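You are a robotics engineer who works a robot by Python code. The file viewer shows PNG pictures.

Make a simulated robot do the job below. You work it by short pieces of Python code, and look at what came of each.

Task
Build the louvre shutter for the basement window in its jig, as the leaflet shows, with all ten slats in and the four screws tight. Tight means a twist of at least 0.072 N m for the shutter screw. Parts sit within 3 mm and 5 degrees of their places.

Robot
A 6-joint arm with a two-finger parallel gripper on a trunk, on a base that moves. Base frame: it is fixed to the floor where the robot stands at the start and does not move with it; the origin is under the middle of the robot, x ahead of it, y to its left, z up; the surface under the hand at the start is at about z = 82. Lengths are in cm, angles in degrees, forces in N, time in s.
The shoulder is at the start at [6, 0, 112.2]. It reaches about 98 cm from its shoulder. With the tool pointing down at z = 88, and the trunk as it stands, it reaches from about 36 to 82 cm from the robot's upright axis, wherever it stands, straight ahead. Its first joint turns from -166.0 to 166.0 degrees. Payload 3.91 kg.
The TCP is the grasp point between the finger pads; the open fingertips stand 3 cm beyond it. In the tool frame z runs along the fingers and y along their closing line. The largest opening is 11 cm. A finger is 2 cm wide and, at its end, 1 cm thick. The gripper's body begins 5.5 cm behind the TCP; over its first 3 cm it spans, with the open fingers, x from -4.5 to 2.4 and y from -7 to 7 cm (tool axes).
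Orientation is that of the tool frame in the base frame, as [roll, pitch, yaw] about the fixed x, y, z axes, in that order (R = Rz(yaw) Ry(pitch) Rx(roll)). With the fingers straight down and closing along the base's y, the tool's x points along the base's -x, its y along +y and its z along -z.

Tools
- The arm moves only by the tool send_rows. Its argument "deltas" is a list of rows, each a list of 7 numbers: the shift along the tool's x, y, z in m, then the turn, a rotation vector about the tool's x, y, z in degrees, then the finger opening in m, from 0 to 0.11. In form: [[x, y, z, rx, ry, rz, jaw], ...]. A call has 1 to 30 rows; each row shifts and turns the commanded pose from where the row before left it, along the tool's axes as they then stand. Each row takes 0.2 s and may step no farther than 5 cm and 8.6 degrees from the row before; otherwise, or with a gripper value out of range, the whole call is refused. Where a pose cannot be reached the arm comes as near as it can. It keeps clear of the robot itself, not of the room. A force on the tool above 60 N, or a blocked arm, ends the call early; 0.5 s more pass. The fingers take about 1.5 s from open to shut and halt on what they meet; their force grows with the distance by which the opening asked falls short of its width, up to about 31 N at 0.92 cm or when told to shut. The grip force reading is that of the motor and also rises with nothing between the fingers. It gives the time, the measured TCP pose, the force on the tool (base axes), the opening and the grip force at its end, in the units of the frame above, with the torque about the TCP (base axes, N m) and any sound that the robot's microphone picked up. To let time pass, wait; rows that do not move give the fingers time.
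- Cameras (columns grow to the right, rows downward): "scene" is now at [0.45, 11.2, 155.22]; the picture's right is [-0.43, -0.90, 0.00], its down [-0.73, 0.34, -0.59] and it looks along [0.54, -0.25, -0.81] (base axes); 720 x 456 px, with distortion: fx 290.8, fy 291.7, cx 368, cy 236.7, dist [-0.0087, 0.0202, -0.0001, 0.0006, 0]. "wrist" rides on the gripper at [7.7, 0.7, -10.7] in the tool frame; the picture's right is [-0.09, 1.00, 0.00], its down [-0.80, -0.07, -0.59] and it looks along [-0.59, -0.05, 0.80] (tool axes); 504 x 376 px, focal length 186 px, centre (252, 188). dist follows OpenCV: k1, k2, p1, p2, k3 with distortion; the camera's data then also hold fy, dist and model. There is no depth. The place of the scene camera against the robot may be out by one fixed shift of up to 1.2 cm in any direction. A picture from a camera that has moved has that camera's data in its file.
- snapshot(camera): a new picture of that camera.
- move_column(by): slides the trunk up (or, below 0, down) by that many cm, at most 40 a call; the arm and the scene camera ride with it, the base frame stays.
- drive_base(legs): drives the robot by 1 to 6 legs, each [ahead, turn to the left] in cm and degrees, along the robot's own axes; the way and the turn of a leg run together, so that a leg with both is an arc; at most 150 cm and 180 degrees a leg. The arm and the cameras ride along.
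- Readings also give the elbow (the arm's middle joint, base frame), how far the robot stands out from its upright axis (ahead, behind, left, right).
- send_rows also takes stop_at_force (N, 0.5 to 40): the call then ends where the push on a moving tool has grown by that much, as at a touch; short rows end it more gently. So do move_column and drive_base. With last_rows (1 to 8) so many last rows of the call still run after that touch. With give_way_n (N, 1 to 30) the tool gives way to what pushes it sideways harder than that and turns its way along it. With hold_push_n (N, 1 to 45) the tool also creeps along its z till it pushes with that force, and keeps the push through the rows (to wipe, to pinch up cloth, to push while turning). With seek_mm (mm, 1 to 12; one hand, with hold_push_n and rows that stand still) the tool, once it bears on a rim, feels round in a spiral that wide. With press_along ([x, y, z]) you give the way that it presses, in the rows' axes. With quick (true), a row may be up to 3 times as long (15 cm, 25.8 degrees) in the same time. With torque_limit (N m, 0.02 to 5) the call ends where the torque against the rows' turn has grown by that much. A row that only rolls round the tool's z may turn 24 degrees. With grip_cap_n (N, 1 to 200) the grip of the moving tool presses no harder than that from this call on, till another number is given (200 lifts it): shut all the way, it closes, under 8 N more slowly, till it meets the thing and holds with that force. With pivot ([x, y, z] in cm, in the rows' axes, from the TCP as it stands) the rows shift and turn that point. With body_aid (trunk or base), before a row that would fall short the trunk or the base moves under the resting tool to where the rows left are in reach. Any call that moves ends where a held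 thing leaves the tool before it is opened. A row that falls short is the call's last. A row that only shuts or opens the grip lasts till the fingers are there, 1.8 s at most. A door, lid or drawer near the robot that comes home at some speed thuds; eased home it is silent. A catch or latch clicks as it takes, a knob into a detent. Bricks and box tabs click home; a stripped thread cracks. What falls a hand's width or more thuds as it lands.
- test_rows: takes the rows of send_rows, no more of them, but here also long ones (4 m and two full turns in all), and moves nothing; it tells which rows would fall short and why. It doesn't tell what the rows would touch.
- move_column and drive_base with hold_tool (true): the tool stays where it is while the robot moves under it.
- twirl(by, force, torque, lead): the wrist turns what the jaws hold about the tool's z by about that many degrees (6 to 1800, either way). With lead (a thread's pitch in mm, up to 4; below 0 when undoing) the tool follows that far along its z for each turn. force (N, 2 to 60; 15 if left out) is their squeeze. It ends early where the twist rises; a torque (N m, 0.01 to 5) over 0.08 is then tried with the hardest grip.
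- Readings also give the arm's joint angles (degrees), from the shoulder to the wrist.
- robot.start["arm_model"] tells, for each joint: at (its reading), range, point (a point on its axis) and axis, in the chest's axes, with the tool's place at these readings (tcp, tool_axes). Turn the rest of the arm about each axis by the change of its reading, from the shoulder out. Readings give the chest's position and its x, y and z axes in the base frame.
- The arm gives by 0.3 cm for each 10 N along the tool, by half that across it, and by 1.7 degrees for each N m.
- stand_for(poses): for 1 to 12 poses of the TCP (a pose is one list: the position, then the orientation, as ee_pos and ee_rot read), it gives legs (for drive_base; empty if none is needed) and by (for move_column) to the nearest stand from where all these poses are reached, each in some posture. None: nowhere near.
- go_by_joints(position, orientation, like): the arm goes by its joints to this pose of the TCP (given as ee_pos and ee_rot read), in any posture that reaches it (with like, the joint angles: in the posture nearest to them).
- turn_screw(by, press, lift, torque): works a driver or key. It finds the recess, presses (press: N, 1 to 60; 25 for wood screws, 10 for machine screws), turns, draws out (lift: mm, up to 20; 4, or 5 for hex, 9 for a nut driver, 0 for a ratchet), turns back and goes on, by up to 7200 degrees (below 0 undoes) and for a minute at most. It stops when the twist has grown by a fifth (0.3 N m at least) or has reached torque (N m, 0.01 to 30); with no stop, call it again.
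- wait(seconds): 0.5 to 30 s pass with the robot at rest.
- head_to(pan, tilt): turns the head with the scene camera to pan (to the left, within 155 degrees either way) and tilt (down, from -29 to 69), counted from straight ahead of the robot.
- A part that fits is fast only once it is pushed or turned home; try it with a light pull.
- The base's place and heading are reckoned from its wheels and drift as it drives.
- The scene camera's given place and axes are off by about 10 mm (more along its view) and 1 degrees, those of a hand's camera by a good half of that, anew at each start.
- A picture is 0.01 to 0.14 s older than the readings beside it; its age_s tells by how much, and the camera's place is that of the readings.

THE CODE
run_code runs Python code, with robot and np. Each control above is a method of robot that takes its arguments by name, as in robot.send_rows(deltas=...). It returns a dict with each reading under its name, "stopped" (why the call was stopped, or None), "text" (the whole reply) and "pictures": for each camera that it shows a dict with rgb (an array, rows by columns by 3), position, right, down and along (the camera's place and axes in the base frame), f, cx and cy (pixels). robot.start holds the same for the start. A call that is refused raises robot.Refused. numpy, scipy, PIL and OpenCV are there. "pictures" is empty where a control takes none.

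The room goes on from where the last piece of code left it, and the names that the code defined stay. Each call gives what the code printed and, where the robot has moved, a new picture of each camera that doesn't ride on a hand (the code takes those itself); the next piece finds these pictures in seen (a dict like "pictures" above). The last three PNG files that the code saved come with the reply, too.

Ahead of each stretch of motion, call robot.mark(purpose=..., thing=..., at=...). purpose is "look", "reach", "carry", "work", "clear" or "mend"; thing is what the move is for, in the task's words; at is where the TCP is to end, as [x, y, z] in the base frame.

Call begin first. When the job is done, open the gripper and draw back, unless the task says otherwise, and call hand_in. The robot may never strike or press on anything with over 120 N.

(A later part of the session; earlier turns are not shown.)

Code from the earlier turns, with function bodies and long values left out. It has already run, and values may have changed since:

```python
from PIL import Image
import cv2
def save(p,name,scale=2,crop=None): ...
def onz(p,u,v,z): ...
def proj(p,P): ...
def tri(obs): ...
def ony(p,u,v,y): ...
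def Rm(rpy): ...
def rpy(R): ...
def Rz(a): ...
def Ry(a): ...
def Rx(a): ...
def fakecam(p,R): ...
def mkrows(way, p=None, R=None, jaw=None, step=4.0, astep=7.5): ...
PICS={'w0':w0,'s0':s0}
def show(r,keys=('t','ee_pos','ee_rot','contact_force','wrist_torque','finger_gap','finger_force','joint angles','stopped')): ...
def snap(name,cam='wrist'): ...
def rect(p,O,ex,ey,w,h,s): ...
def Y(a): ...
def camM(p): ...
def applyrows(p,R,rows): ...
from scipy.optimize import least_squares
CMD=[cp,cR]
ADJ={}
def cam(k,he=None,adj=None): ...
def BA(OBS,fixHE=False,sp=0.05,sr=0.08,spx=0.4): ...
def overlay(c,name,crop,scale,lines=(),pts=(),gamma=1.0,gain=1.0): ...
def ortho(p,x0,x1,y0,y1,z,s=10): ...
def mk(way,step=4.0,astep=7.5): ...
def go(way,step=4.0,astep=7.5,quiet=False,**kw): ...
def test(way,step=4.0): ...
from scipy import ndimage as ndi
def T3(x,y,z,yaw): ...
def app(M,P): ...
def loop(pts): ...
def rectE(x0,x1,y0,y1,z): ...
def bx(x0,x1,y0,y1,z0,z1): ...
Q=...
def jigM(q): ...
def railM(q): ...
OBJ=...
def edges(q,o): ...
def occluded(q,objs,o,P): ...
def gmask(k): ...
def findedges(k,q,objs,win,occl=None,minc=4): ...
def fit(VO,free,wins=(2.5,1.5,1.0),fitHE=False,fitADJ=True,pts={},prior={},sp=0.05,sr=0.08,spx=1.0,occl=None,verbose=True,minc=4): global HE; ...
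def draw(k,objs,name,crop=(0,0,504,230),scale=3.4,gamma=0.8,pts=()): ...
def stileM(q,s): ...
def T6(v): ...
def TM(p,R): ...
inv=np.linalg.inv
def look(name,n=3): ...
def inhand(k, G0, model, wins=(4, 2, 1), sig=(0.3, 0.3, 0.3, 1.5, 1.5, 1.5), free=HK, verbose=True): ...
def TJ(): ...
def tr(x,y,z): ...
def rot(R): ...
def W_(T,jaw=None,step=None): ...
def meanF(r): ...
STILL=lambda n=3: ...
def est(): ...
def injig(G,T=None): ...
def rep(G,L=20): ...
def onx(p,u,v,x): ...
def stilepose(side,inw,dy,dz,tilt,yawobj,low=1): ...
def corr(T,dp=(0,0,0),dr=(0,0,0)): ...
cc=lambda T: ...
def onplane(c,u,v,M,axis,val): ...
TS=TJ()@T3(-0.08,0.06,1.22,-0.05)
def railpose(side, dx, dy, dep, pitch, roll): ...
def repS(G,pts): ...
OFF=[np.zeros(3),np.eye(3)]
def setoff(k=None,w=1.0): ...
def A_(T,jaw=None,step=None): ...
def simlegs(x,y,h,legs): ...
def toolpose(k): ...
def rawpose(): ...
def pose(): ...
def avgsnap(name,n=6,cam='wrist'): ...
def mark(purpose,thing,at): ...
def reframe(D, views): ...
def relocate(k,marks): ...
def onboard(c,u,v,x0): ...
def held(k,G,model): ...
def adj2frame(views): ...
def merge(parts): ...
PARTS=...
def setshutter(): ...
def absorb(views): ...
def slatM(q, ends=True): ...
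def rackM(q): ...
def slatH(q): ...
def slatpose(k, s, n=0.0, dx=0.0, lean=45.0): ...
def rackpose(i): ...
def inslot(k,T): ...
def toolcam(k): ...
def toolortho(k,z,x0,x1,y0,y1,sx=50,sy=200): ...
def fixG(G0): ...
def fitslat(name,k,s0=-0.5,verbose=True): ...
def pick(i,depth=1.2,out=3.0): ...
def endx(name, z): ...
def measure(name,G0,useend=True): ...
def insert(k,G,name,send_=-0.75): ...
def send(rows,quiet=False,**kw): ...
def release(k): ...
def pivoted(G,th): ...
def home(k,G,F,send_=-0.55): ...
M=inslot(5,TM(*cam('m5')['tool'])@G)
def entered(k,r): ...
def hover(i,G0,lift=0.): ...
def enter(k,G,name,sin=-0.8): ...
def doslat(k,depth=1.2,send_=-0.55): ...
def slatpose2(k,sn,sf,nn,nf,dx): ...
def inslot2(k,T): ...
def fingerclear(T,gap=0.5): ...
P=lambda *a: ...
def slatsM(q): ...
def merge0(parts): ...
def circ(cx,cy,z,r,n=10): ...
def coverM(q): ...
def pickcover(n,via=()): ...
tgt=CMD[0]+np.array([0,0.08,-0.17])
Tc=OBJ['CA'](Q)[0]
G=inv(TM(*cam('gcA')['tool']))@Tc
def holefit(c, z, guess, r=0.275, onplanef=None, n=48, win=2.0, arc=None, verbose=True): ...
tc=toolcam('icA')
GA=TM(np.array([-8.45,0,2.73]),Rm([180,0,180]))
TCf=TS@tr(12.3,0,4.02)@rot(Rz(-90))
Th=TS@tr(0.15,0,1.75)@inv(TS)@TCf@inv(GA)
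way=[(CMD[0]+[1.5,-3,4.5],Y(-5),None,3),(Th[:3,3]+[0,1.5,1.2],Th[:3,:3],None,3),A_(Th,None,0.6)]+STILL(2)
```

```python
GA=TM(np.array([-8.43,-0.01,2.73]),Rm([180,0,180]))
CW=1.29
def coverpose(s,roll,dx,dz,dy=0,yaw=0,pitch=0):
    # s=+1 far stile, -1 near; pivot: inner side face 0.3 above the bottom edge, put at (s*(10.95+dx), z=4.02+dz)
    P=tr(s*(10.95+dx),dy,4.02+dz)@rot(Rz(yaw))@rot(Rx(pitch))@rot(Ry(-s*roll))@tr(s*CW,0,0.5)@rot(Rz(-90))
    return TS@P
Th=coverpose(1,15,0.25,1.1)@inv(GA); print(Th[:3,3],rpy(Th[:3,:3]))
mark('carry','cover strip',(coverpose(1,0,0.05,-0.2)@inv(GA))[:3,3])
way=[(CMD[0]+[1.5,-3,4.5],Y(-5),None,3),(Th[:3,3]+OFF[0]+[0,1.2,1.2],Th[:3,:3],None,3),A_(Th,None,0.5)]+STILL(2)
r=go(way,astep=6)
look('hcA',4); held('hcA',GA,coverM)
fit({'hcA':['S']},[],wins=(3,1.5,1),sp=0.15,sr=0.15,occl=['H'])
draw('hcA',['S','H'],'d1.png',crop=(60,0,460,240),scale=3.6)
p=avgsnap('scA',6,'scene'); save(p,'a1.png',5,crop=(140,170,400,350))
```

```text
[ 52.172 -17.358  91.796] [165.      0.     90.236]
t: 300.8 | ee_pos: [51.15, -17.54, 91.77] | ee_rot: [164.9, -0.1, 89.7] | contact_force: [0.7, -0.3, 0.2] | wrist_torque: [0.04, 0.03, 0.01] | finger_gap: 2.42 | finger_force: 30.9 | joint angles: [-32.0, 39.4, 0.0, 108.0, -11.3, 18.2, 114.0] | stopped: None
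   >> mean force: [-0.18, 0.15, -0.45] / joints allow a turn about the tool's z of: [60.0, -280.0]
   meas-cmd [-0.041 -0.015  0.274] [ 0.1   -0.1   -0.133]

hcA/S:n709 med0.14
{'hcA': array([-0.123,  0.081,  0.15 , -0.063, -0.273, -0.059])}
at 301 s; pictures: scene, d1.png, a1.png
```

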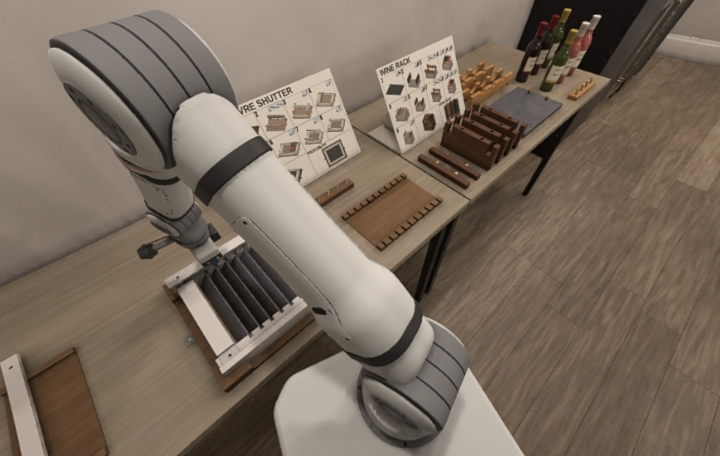

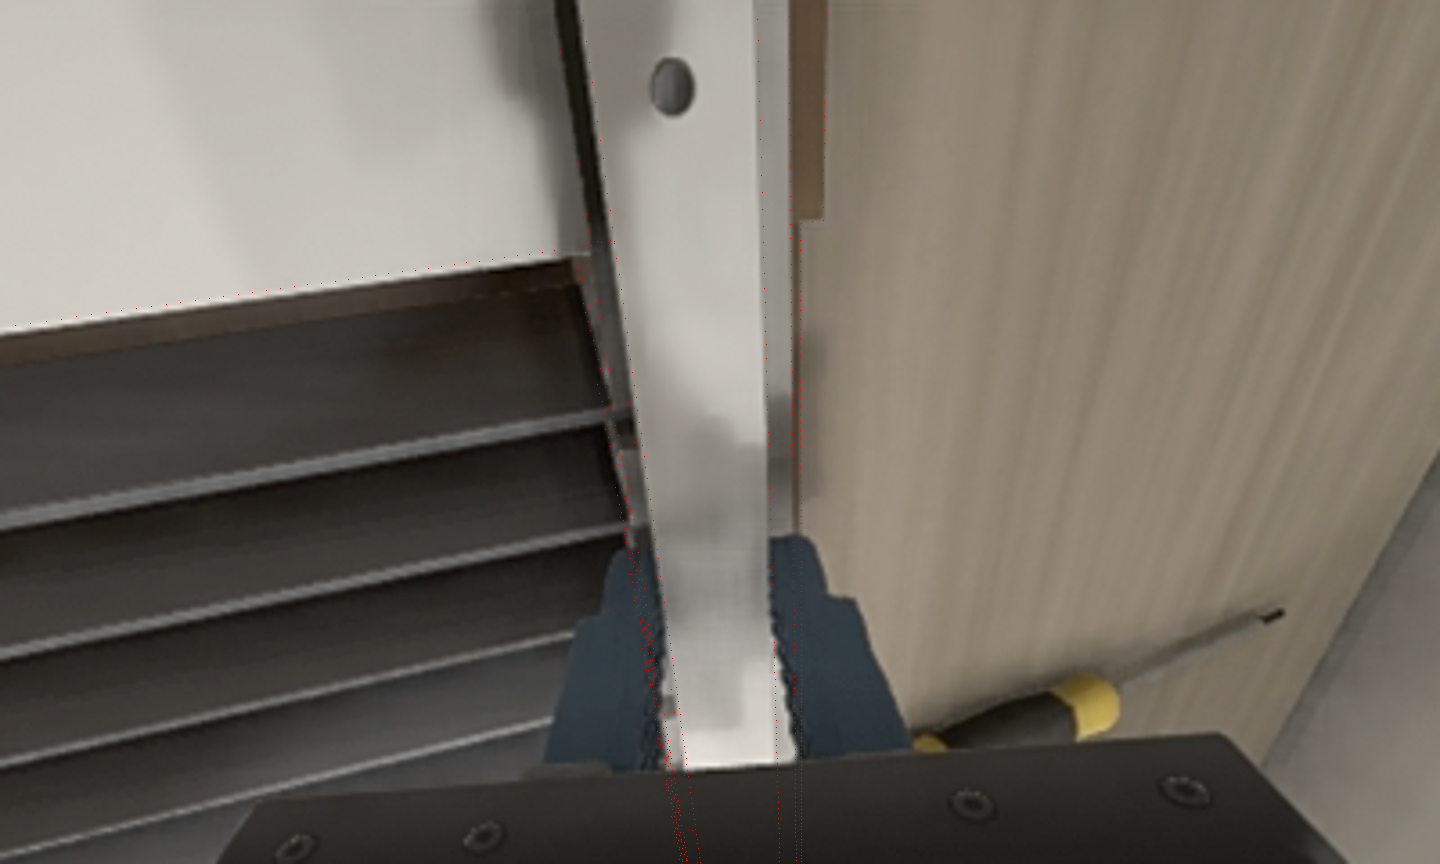

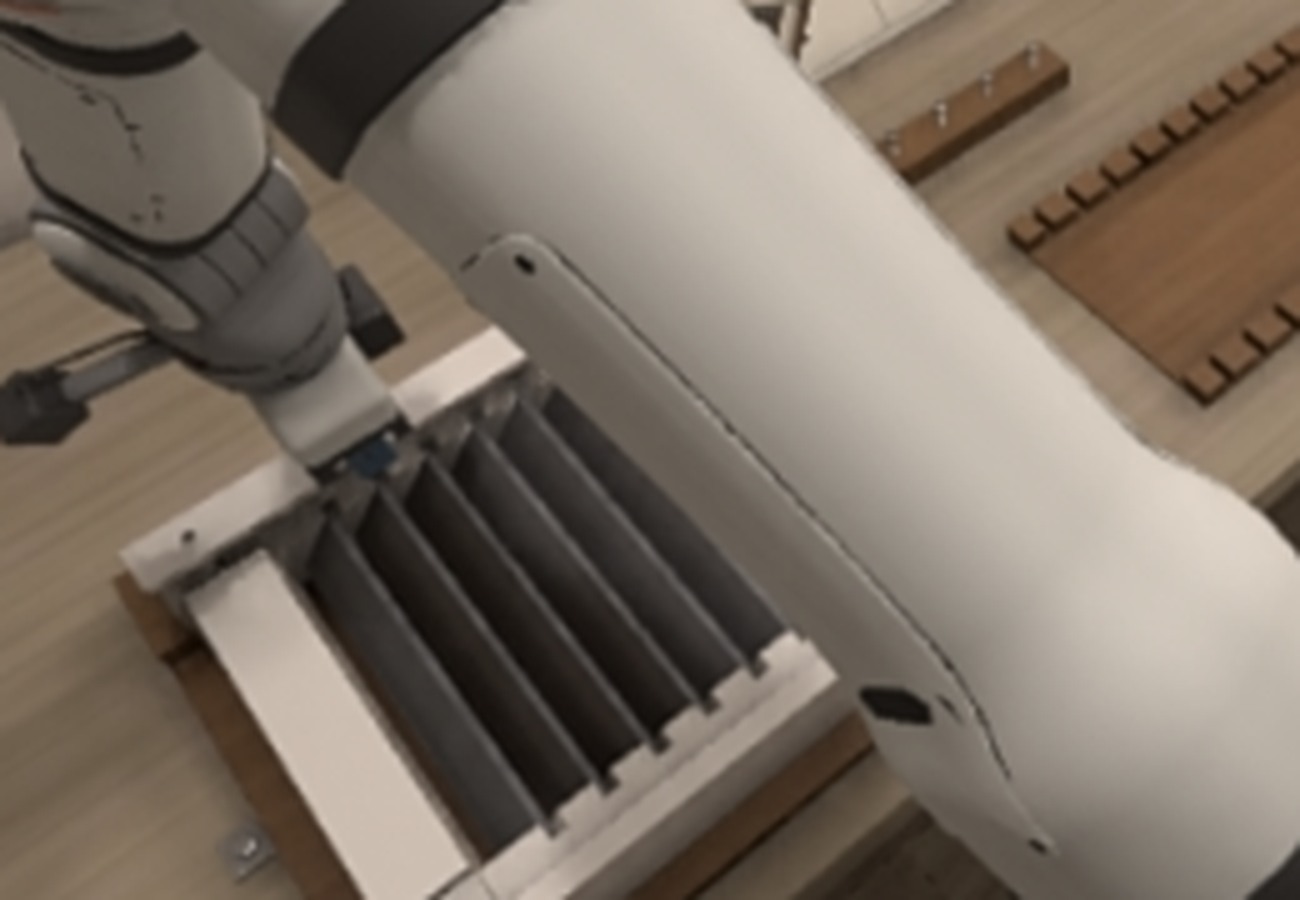

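```python
print(np.round(np.array(PARTS['RL'][0]),2).reshape(-1,6))
def edgeprof(k,a,b,dirn,w=0.4,T=None,n=60):
    # mean brightness across the edge a-b (in frame T), along dirn; returns offset of the steepest place
    T=TS if T is None else T; c=cam(k); img=c['rgb'].astype(np.float32).mean(2)
    s=np.linspace(-w,w,161); P=np.linspace(a,b,n)
    X=P[:,None,:]+s[None,:,None]*np.array(dirn,float)
    uv=(proj(c,app(T,X.reshape(-1,3)))-0.5).astype(np.float32).reshape(n,-1,2)
    v=cv2.remap(img,uv[...,0],uv[...,1],cv2.INTER_CUBIC).mean(0)
    g=np.abs(ndi.gaussian_filter1d(v,3,order=1)); j=np.argmax(g); lo=g>0.5*g[j]
    lab=ndi.label(lo)[0]; m=lab==lab[j]
    return round(float((s[m]*g[m]).sum()/g[m].sum()),3),round(float(v[0])),round(float(v[-1]))
for k in ['hcA','w19','w14','w15','w16']:
    if k in PICS:
        c=cam(k); 
        for x0,x1 in((-10,-6),(-2,2),(3,6),(7,10)):
            uv=proj(c,app(TS,np.array([[x0,15.2,4.02],[x1,15.2,4.02]])))
            if (uv>0).all() and (uv[:,0]<504).all() and (uv[:,1]<215).all(): print(k,x0,x1,edgeprof(k,[x0,15.2,4.02],[x1,15.2,4.02],[0,1,0]))
M=inv(TS)@TM(*cam('hcA')['tool'])@GA; print(M[:3,3],rpy(M[:3,:3]),app(M,np.array([-17.2,0,0])))
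print(holefit(toolcam('hcA'),2.73,[8.77,0],r=0.34)[0])
```

```text
Traceback (most recent call last):
  File "code90", line 2, in <module>
    print(np.round(np.array(PARTS['RL'][0]),2).reshape(-1,6))
          ~~~~~~~~~~~~~~~~~~~~~~~~~~~~~~~~~~~~~~~~~~~~^^^^^^
ValueError: cannot reshape array of size 16 into shape (6)
at 301 s; pictures: none, as the robot has not moved
```

```python
print([type(x) for x in PARTS['RL']]); print(PARTS['RL'][0]); print(np.round(np.array(PARTS['RL'][1]),2).reshape(-1,6))
def edgeprof(k,a,b,dirn,w=0.4,T=None,n=60):
    T=TS if T is None else T; c=cam(k); img=c['rgb'].astype(np.float32).mean(2)
    s=np.linspace(-w,w,161); P=np.linspace(a,b,n)
    X=P[:,None,:]+s[None,:,None]*np.array(dirn,float)
    uv=(proj(c,app(T,X.reshape(-1,3)))-0.5).astype(np.float32).reshape(n,-1,2)
    v=cv2.remap(img,uv[...,0],uv[...,1],cv2.INTER_CUBIC).mean(0)
    g=np.abs(ndi.gaussian_filter1d(v,3,order=1)); j=np.argmax(g); lo=g>0.5*g[j]
    lab=ndi.label(lo)[0]; m=lab==lab[j]
    return round(float((s[m]*g[m]).sum()/g[m].sum()),3),round(float(v[0])),round(float(v[-1]))
for k in ['hcA','w19','w14','w15','w16']:
    if k in PICS:
        c=cam(k); 
        for x0,x1 in((-10,-6),(-2,2),(3,6),(7,10)):
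            uv=proj(c,app(TS,np.array([[x0,15.2,4.02],[x1,15.2,4.02]])))
            if (uv>0).all() and (uv[:,0]<504).all() and (uv[:,1]<215).all(): print(k,x0,x1,edgeprof(k,[x0,15.2,4.02],[x1,15.2,4.02],[0,1,0]))
M=inv(TS)@TM(*cam('hcA')['tool'])@GA; print(M[:3,3],rpy(M[:3,:3]),app(M,np.array([-17.2,0,0])))
print(holefit(toolcam('hcA'),2.73,[8.77,0],r=0.34)[0])
```

```text
[<class 'numpy.ndarray'>, <class 'tuple'>]
[[ 0.    1.    0.    0.  ]
 [-1.    0.   -0.   17.21]
 [-0.    0.    1.    0.2 ]
 [ 0.    0.    0.    1.  ]]
Traceback (most recent call last):
  File "code91", line 2, in <module>
    print([type(x) for x in PARTS['RL']]); print(PARTS['RL'][0]); print(np.round(np.array(PARTS['RL'][1]),2).reshape(-1,6))
                                                                                 ~~~~~~~~^^^^^^^^^^^^^^^^
ValueError: setting an array element with a sequence. The requested array has an inhomogeneous shape after 1 dimensions. The detected shape was (2,) + inhomogeneous part.
at 301 s; pictures: none, as the robot has not moved
```

```python
Mx,(E,B)=PARTS['RL']; print(np.round(app(Mx,np.array(E,float)),2).reshape(-1,6))
def edgeprof(k,a,b,dirn,w=0.4,T=None,n=60):
    T=TS if T is None else T; c=cam(k); img=c['rgb'].astype(np.float32).mean(2)
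    s=np.linspace(-w,w,161); P=np.linspace(a,b,n)
    X=P[:,None,:]+s[None,:,None]*np.array(dirn,float)
    uv=(proj(c,app(T,X.reshape(-1,3)))-0.5).astype(np.float32).reshape(n,-1,2)
    v=cv2.remap(img,uv[...,0],uv[...,1],cv2.INTER_CUBIC).mean(0)
    g=np.abs(ndi.gaussian_filter1d(v,3,order=1)); j=np.argmax(g); lo=g>0.5*g[j]
    lab=ndi.label(lo)[0]; m=lab==lab[j]
    return round(float((s[m]*g[m]).sum()/g[m].sum()),3),round(float(v[0])),round(float(v[-1]))
for k in ['hcA','w19','w14','w15','w16']:
    if k in PICS:
        c=cam(k); 
        for x0,x1 in((-10,-6),(-2,2),(3,6),(7,10)):
            uv=proj(c,app(TS,np.array([[x0,15.2,4.02],[x1,15.2,4.02]])))
            if (uv>0).all() and (uv[:,0]<504).all() and (uv[:,1]<215).all(): print(k,x0,x1,edgeprof(k,[x0,15.2,4.02],[x1,15.2,4.02],[0,1,0]))
M=inv(TS)@TM(*cam('hcA')['tool'])@GA; print(M[:3,3],rpy(M[:3,:3]),app(M,np.array([-17.2,0,0])))
print(holefit(toolcam('hcA'),2.73,[8.77,0],r=0.34)[0])
```

```text
[[-10.95  19.2    4.02 -10.95  15.22   4.02]
 [-10.95  15.22   4.02  10.95  15.22   4.02]
 [ 10.95  15.22   4.02  10.95  19.2    4.02]
 [ 10.95  19.2    4.02 -10.95  19.2    4.02]
 [-13.56  19.2    3.19 -13.56  15.22   3.19]
 [-10.95  19.2    3.19 -13.56  19.2    3.19]
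 [-10.95  15.22   3.19 -13.56  15.22   3.19]
 [ 13.56  19.2    3.19  13.56  15.22   3.19]
 [ 10.95  19.2    3.19  13.56  19.2    3.19]
 [ 10.95  15.22   3.19  13.56  15.22   3.19]]
hcA -2 2 (-0.079, 38, 187)
hcA 3 6 (-0.09, 44, 188)
hcA 7 10 (-0.106, 24, 176)
w19 -10 -6 (0.003, 91, 194)
w19 -2 2 (-0.0, 90, 187)
[12.243  0.032  5.988] [ 15.383   0.021 -90.225] [12.311 17.232  5.994]
hole [ 8.75  -0.012] r 0.349 res 0.004
[ 8.75  -0.012]
at 301 s; pictures: none, as the robot has not moved
```

```python
ADJ['hcA'][1]+=0.09
GA[0,3]=8.755-17.2
setoff('hcA')
T1=coverpose(1,15,0.25,-0.03,yaw=-0.15)@inv(GA)
r=go([A_(T1,None,0.4)]+STILL(2),stop_at_force=4)
if not r['stopped']:
    T2=coverpose(1,15,-0.12,-0.03,yaw=-0.15)@inv(GA)
    r=go([A_(T2,None,0.1)]+STILL(3),stop_at_force=5)
look('jcA',4); held('jcA',GA,coverM)
ADJ['jcA']=ADJ['hcA'].copy()
fit({'jcA':['S']},[],wins=(2,1.5,1),sp=0.15,sr=0.15,occl=['H'])
print([edgeprof('jcA',[x0,15.2,4.02],[x1,15.2,4.02],[0,1,0]) for x0,x1 in((-2,2),(3,6),(7,10))])
def repC(k,G):
    M=inv(TS)@TM(*cam(k)['tool'])@G; print('centre',M[:3,3],rpy(M[:3,:3]),'holes',app(M,np.array([-17.2,0,0])),app(M,np.array([17.2,0,0]))); return M
repC('jcA',GA)
draw('jcA',['S','H'],'d1.png',crop=(130,0,380,220),scale=5)
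```

```text
OFF [ 0.108 -0.123 -0.35 ] [-0.022  0.383  0.225]
t: 302.6 | ee_pos: [51.2, -17.68, 90.59] | ee_rot: [165.2, -0.5, 89.7] | contact_force: [0.9, 0.5, -1.1] | wrist_torque: [0.03, 0.02, -0.01] | finger_gap: 2.42 | finger_force: 30.7 | joint angles: [-31.6, 40.8, 0.0, 107.8, -9.9, 17.3, 112.6] | stopped: None
   >> mean force: [0.17, 0.21, -0.29] / joints allow a turn about the tool's z of: [60.0, -280.0]
   meas-cmd [-0.07  -0.045  0.273] [ 0.521 -0.181 -0.209]
t: 304.2 | ee_pos: [51.01, -17.64, 90.56] | ee_rot: [165.2, -0.4, 90.0] | contact_force: [0.6, 0.4, 0.5] | wrist_torque: [0.09, -0.03, 0.1] | finger_gap: 2.42 | finger_force: 30.9 | joint angles: [-31.8, 40.5, 0.0, 108.3, -10.5, 16.9, 113.1] | stopped: None
   >> mean force: [1.32, 0.01, 0.12] / joints allow a turn about the tool's z of: [60.0, -280.0]
   meas-cmd [ 0.11  -0.005  0.243] [ 0.421 -0.181  0.091]

jcA/S:n637 med0.14
{'jcA': array([-0.057,  0.123,  0.095, -0.012,  0.064, -0.03 ])}
[(0.016, 38, 168), (0.016, 44, 191), (0.011, 32, 175)]
centre [12.114  0.06   4.704] [ 14.689   0.404 -89.916] holes [12.089 17.26   4.825] [ 12.139 -17.139   4.583]
at 304 s; pictures: scene, d1.png
```

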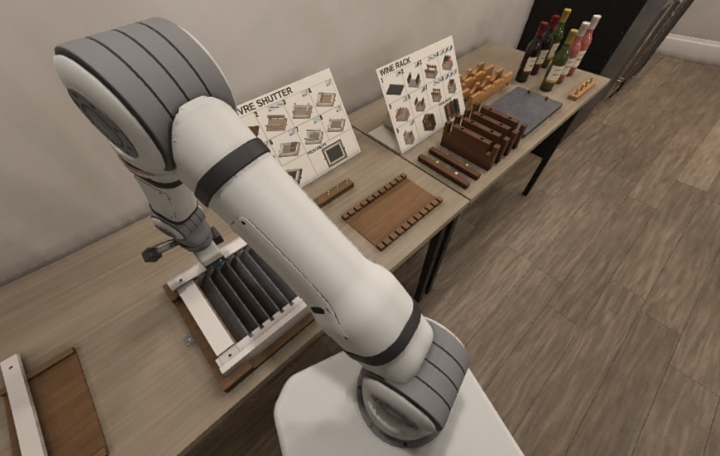

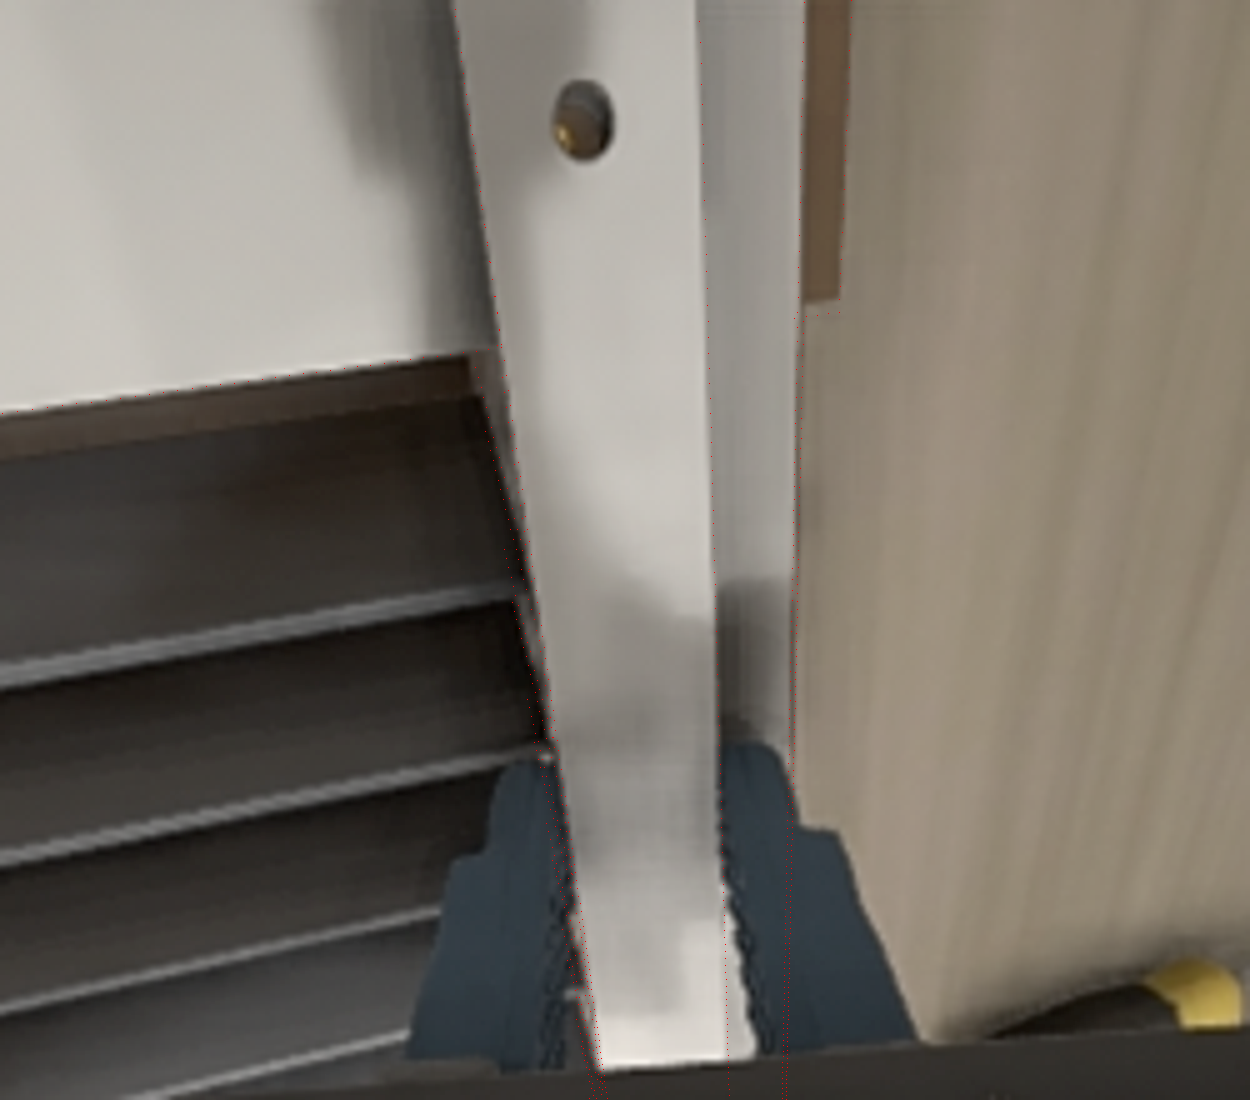

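```python
kw=dict(dy=-0.05,yaw=-0.1,pitch=-0.3)
way=[A_(coverpose(1,a,-0.16,dz,**kw)@inv(GA),None,0.4) for a,dz in((12,0.02),(9,0.02),(6,0.02),(3,0.0),(0,-0.03))]
r=go(way+STILL(3),stop_at_force=5)
look('kcA',4); held('kcA',GA,coverM)
ADJ['kcA']=ADJ['jcA'].copy()
fit({'kcA':['S']},[],wins=(2,1.5,1),sp=0.15,sr=0.15,occl=['H'])
print([edgeprof('kcA',[x0,15.2,4.02],[x1,15.2,4.02],[0,1,0]) for x0,x1 in((-2,2),(3,6),(7,10))])
repC('kcA',GA)
draw('kcA',['S','H'],'d1.png',crop=(130,0,380,220),scale=5)
save(PICS['kcA'],'a2.png',20,crop=(225,4,270,44))
```

```text
t: 306.0 | ee_pos: [51.71, -17.57, 90.34] | ee_rot: [-179.8, 0.2, 89.7] | contact_force: [0.6, -0.8, 1.3] | wrist_torque: [0.01, -0.06, 0.0] | finger_gap: 2.42 | finger_force: 30.8 | joint angles: [-30.7, 45.5, 0.0, 96.0, -0.3, 38.7, 102.7] | stopped: None
   >> mean force: [0.74, -0.48, 0.79] / joints allow a turn about the tool's z of: [70.0, -270.0]
   meas-cmd [-0.024  0.101  0.294] [ 0.121 -0.183 -0.259]

kcA/S:n773 med0.24
{'kcA': array([ 0.062,  0.121,  0.104, -0.103,  0.192,  0.003])}
[(0.001, 35, 190), (0.003, 37, 191), (0.008, 39, 184)]
centre [12.141  0.096  4.479] [ -0.386  -0.307 -90.127] holes [12.179 17.296  4.387] [ 12.103 -17.104   4.572]
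at 306 s; pictures: scene, d1.png, a2.png
```

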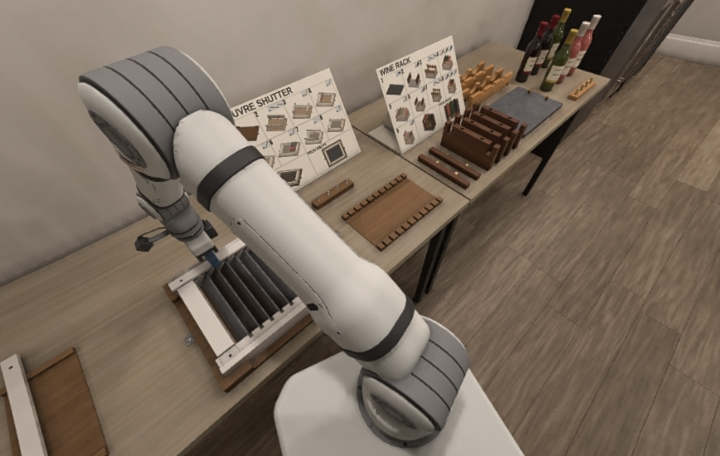

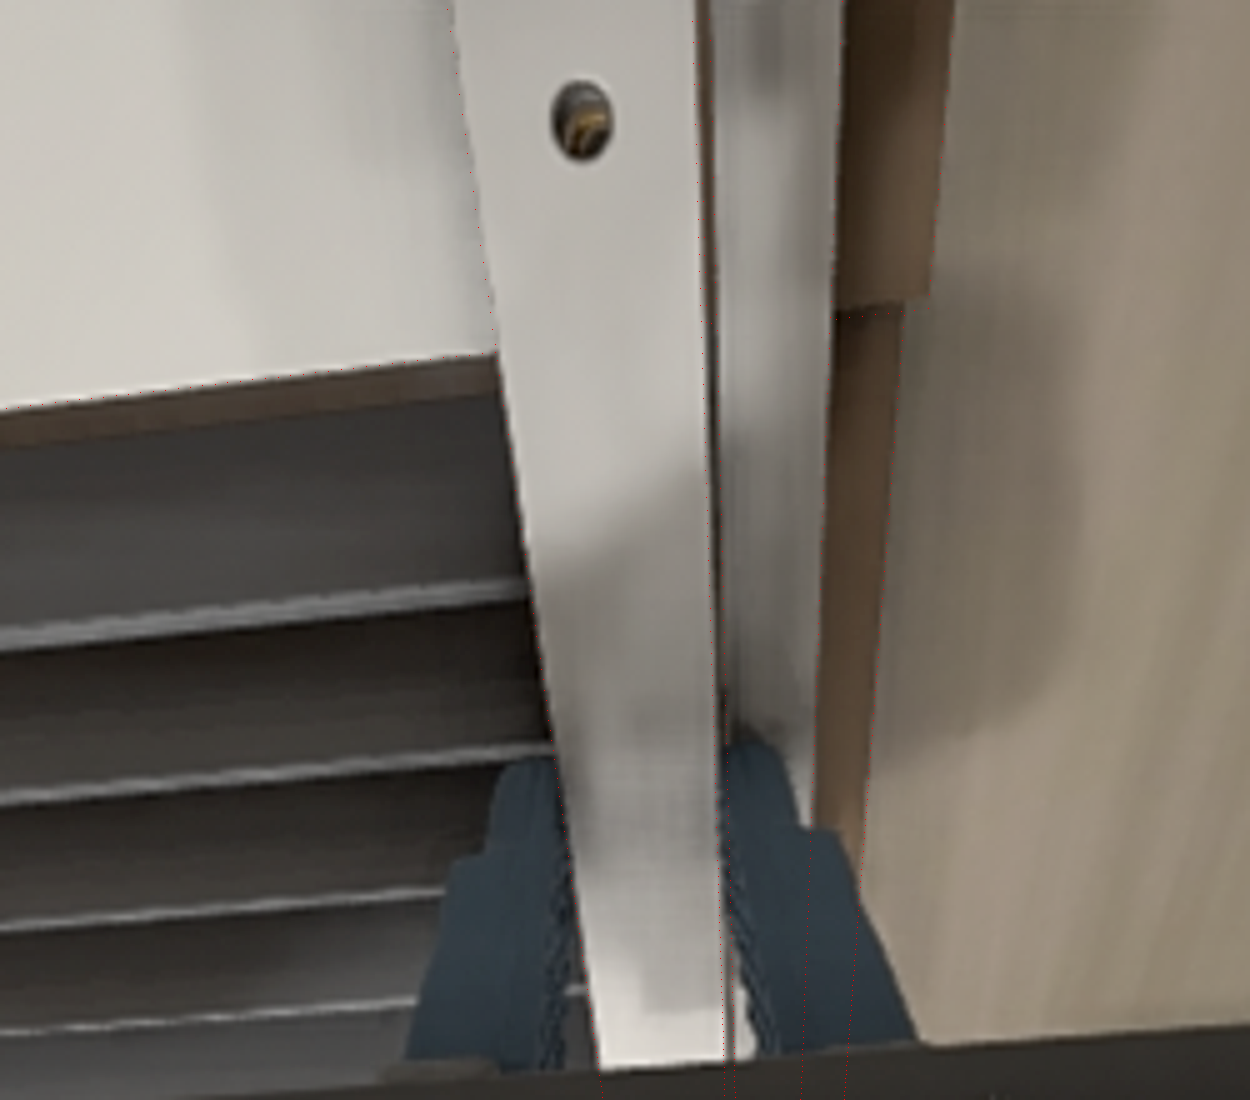

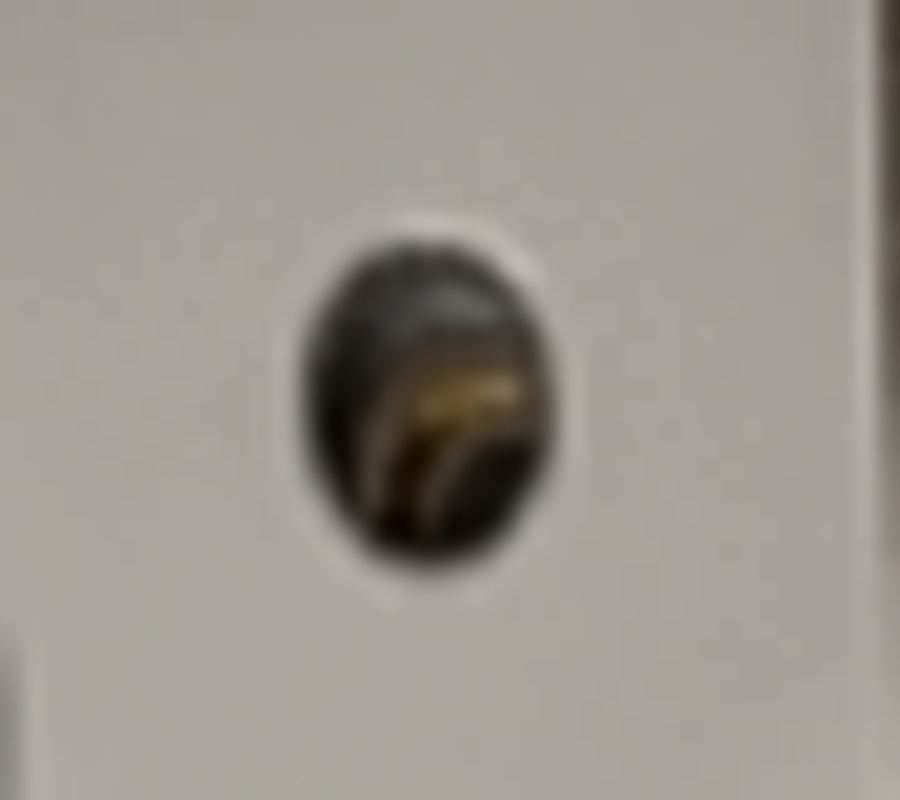

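```python
def ringlines(T,cx,cy,z,r,n=24):
    a=np.arange(n+1)*2*np.pi/n; P=app(T,np.c_[cx+r*np.cos(a),cy+r*np.sin(a),np.full(n+1,z)]); return list(zip(P[:-1],P[1:]))
def holeview(k,hx,hy,name,rings=((1.6,0.2),(3.2,0.33)),half=14,scale=24,gamma=0.6):
    c=cam(k); u,v=proj(c,app(TS,np.array([hx,hy,4.0])))[0]; crop=(int(u-half),max(0,int(v-half)),int(u+half),max(0,int(v-half))+2*half)
    L=[l for z,r in rings for l in ringlines(TS,hx,hy,z,r)]
    a=overlay(c,None,crop,scale,gamma=gamma); b=overlay(c,None,crop,scale,lines=L,gamma=gamma)
    Image.fromarray(np.hstack([a,b])).save(name); return crop
print(holeview('kcA',12.3,17.2,'a1.png'))
print(holeview('jcA',12.3,17.2,'a2.png'))
for y0,y1 in((16,18),(13,15),(11,13)):
    print(edgeprof('kcA',[13.65,y0,4.02],[13.65,y1,4.02],[1,0,0],w=0.13),edgeprof('kcA',[13.45,y0,4.42],[13.45,y1,4.42],[1,0,0],w=0.13))
```

```text
(235, 12, 263, 40)
(233, 13, 261, 41)
(-0.008, 49, 117) (-0.012, 163, 57)
(-0.025, 36, 102) (-0.009, 153, 58)
(-0.044, 36, 70) (-0.008, 116, 53)
at 306 s; pictures: a1.png, a2.png
```

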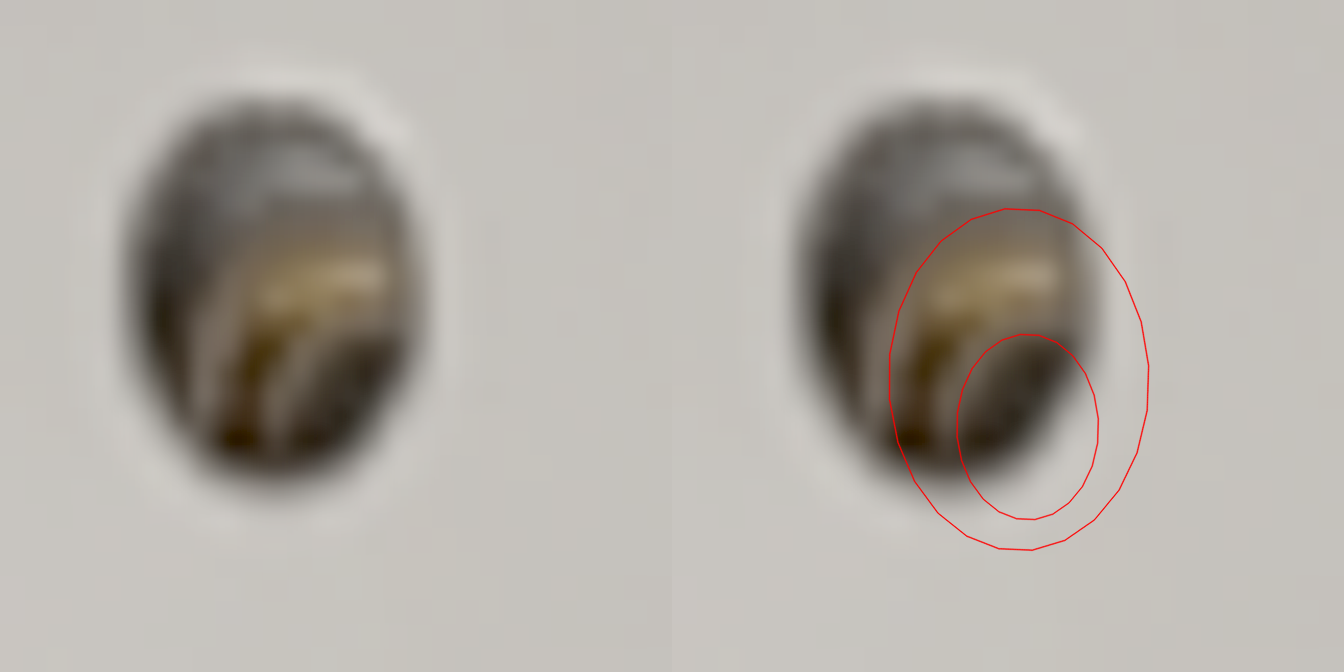

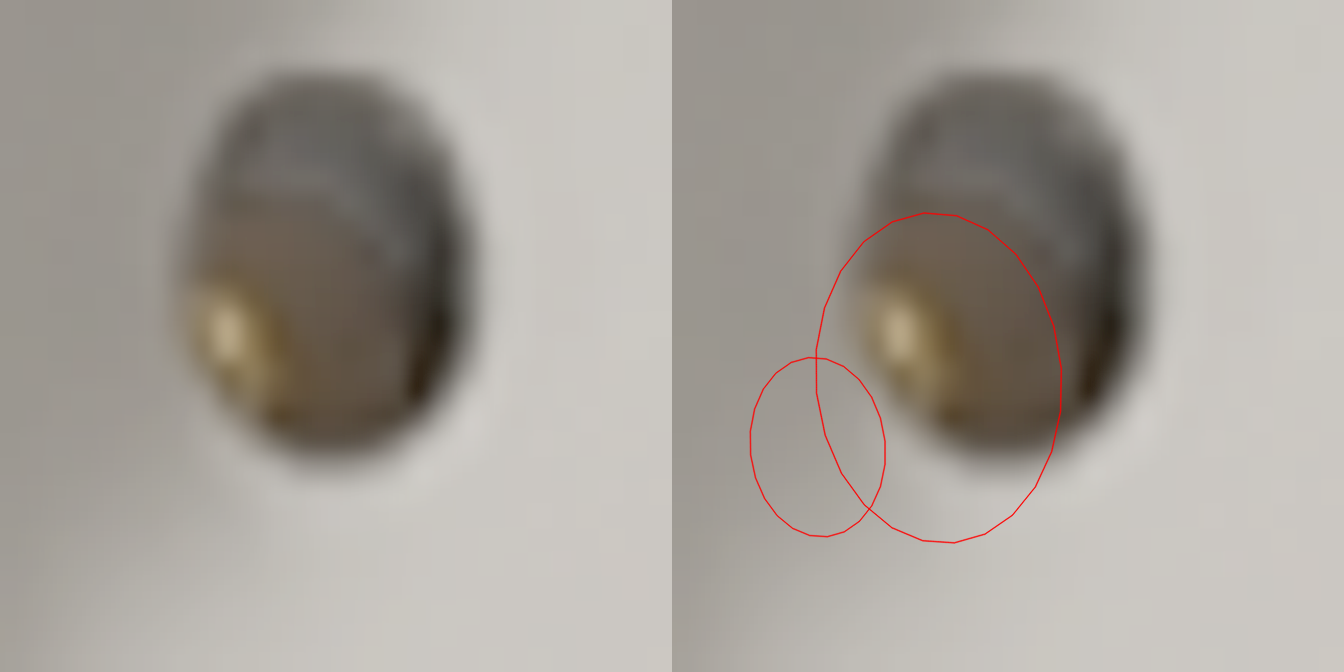

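```python
kw=dict(dy=-0.2,yaw=0.05,pitch=-0.1)
r=go([A_(coverpose(1,0.3,0.17,-0.15,**kw)@inv(GA),None,0.13)]+STILL(3),stop_at_force=5)
def lookC(k,prev,G,s=1,name='d1.png'):
    look(k,4); held(k,G,coverM)
    if prev: ADJ[k]=ADJ[prev].copy()
    fit({k:['S']},[],wins=(2,1.5,1),sp=0.15,sr=0.15,occl=['H'])
    print([edgeprof(k,[s*x0,15.2,4.02],[s*x1,15.2,4.02],[0,1,0]) for x0,x1 in((-2,2),(3,6),(7,10))])
    repC(k,G); draw(k,['S','H'],name,crop=(130,0,380,220),scale=4)
    holeview(k,s*12.3,17.2,'a2.png')
lookC('lcA','kcA',GA)
```

```text
t: 307.2 | ee_pos: [51.72, -17.58, 90.34] | ee_rot: [-179.8, 0.1, 89.8] | contact_force: [0.1, -1.8, 1.2] | wrist_torque: [0.01, -0.08, 0.0] | finger_gap: 2.42 | finger_force: 30.8 | joint angles: [-30.7, 45.5, 0.0, 96.0, -0.1, 38.7, 102.4] | stopped: stopped in row 3: the force on the tool changed by as much as was asked; the commanded pose now lies on the row's line, as far along as the tool got
   >> joints allow a turn about the tool's z of: [70.0, -270.0] / stopped in row 3: the force on the tool changed by as much as was asked; the commanded pose now lies on the row's line, as far along as the tool got
   meas-cmd [0.093 0.033 0.263] [ 0.086  0.017 -0.259]

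lcA/S:n772 med0.25
{'lcA': array([ 0.046,  0.139,  0.084, -0.094,  0.14 , -0.035])}
[(0.003, 35, 188), (0.003, 38, 189), (0.008, 40, 182)]
centre [12.166  0.086  4.46 ] [ -0.376  -0.168 -90.046] holes [12.18  17.286  4.41 ] [ 12.153 -17.114   4.51 ]
at 307 s; pictures: scene, d1.png, a2.png
```

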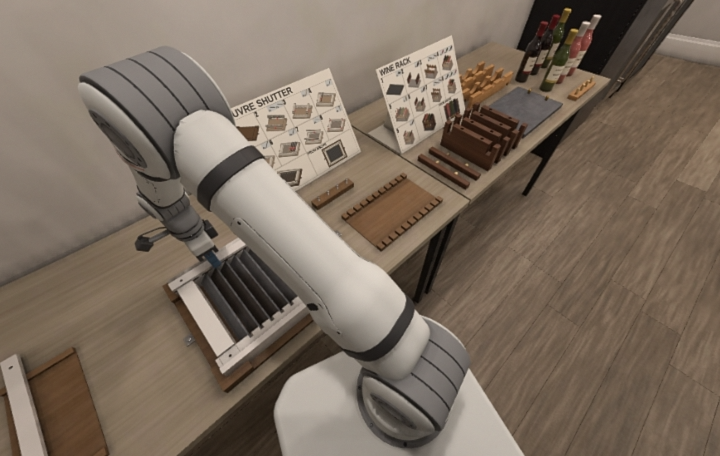

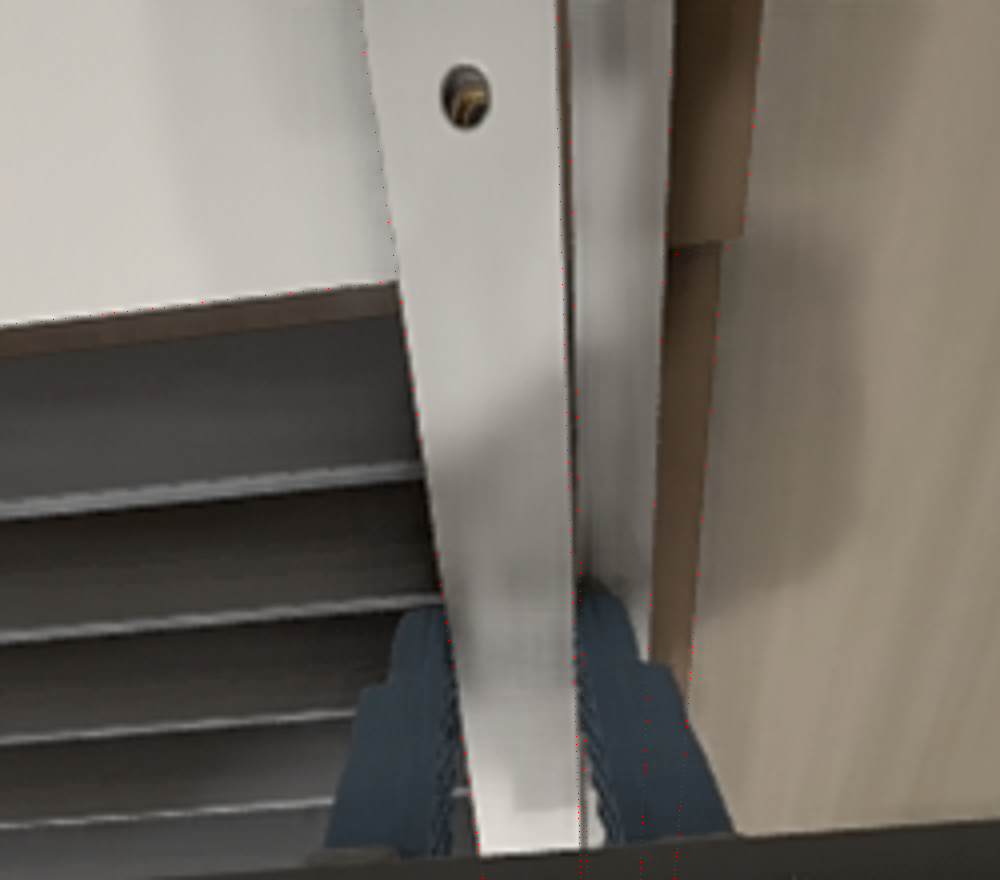

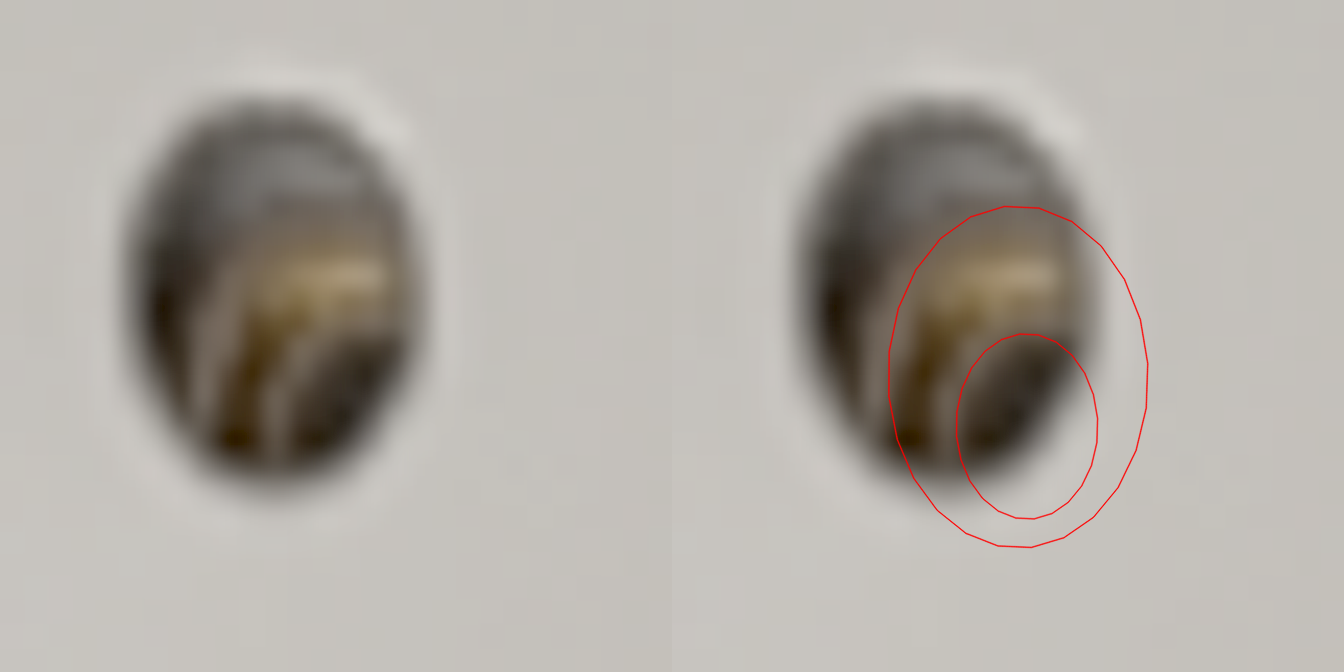

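```python
c0=CMD[0].copy()
r=go([(c0+[0.02,-0.02,0.17],None,None,0.17),(c0+[0.24,-0.15,0.17],None,None,0.1)]+STILL(3),stop_at_force=5)
lookC('mcA','lcA',GA)
```

```text
t: 308.9 | ee_pos: [51.93, -17.88, 90.4] | ee_rot: [-179.7, 0.1, 89.8] | contact_force: [-1.0, -0.3, 0.0] | wrist_torque: [0.07, 0.05, -0.05] | finger_gap: 2.42 | finger_force: 30.6 | joint angles: [-30.3, 45.7, 0.0, 95.5, 0.0, 39.1, 102.0] | stopped: None
   >> mean force: [-1.06, 0.32, -0.05] / joints allow a turn about the tool's z of: [70.0, -270.0]
   meas-cmd [ 0.066 -0.115  0.153] [ 0.085  0.117 -0.259]

mcA/S:n658 med0.14
{'mcA': array([-0.031,  0.162,  0.11 , -0.108,  0.001, -0.05 ])}
[(0.004, 37, 195), (0.009, 40, 195), (0.015, 43, 190)]
centre [12.351 -0.154  4.536] [ -0.342  -0.144 -90.082] holes [12.375 17.046  4.492] [ 12.326 -17.354   4.579]
at 309 s; pictures: scene, d1.png, a2.png
```

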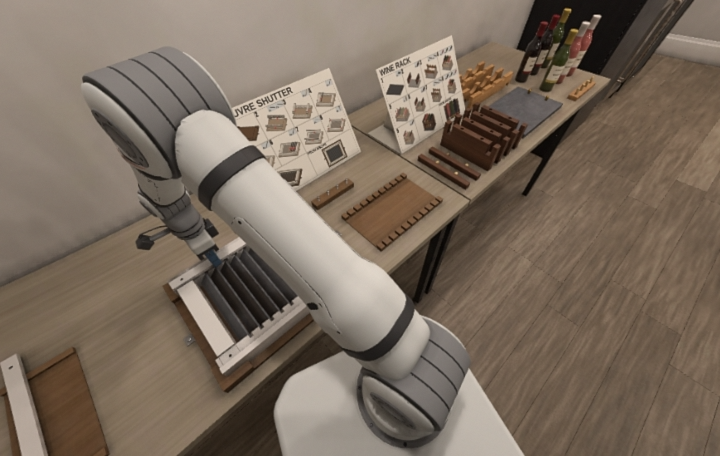

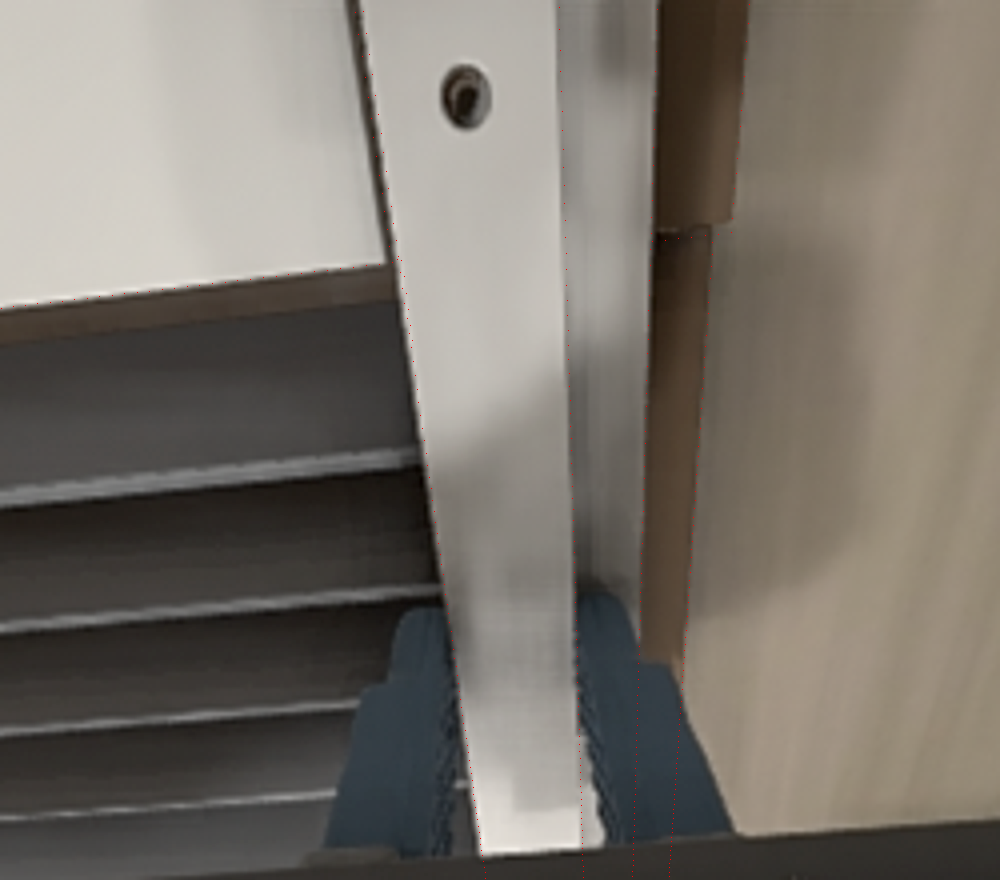

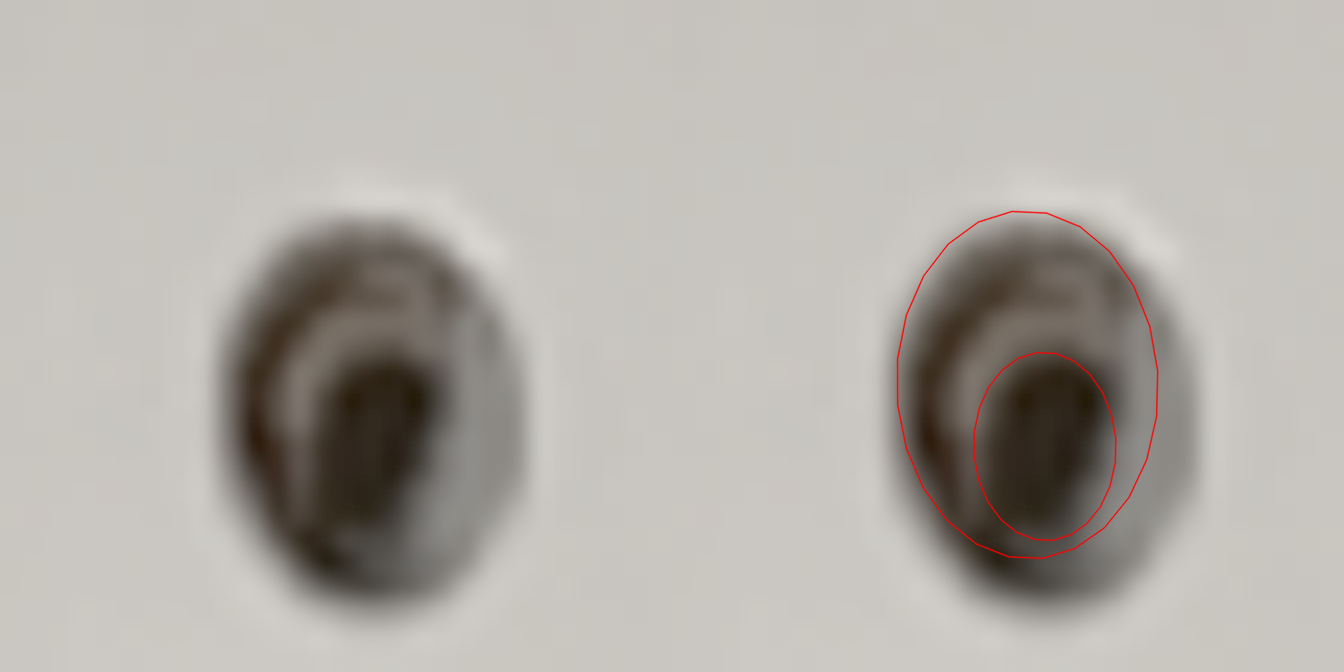

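```python
c0=CMD[0].copy()
r=go([(c0+[-0.05,0.17,-0.03],None,None,0.09)]+STILL(2))
lookC('ncA','mcA',GA)
```

```text
t: 309.8 | ee_pos: [51.97, -17.55, 90.43] | ee_rot: [-179.7, 0.1, 89.7] | contact_force: [-0.5, 0.0, -0.3] | wrist_torque: [0.0, 0.04, -0.05] | finger_gap: 2.42 | finger_force: 31.2 | joint angles: [-30.5, 45.7, 0.0, 95.4, -0.1, 39.2, 102.3] | stopped: None
   >> mean force: [-0.98, 0.26, -0.05] / joints allow a turn about the tool's z of: [70.0, -270.0]
   meas-cmd [0.153 0.045 0.213] [ 0.085  0.117 -0.359]

ncA/S:n737 med0.19
{'ncA': array([-0.102,  0.118,  0.163, -0.102, -0.342,  0.115])}
[(-0.012, 34, 182), (-0.006, 37, 182), (0.003, 40, 177)]
centre [12.321  0.036  4.676] [  0.001  -0.224 -90.074] holes [12.343 17.236  4.609] [ 12.298 -17.164   4.743]
at 310 s; pictures: scene, d1.png, a2.png
```

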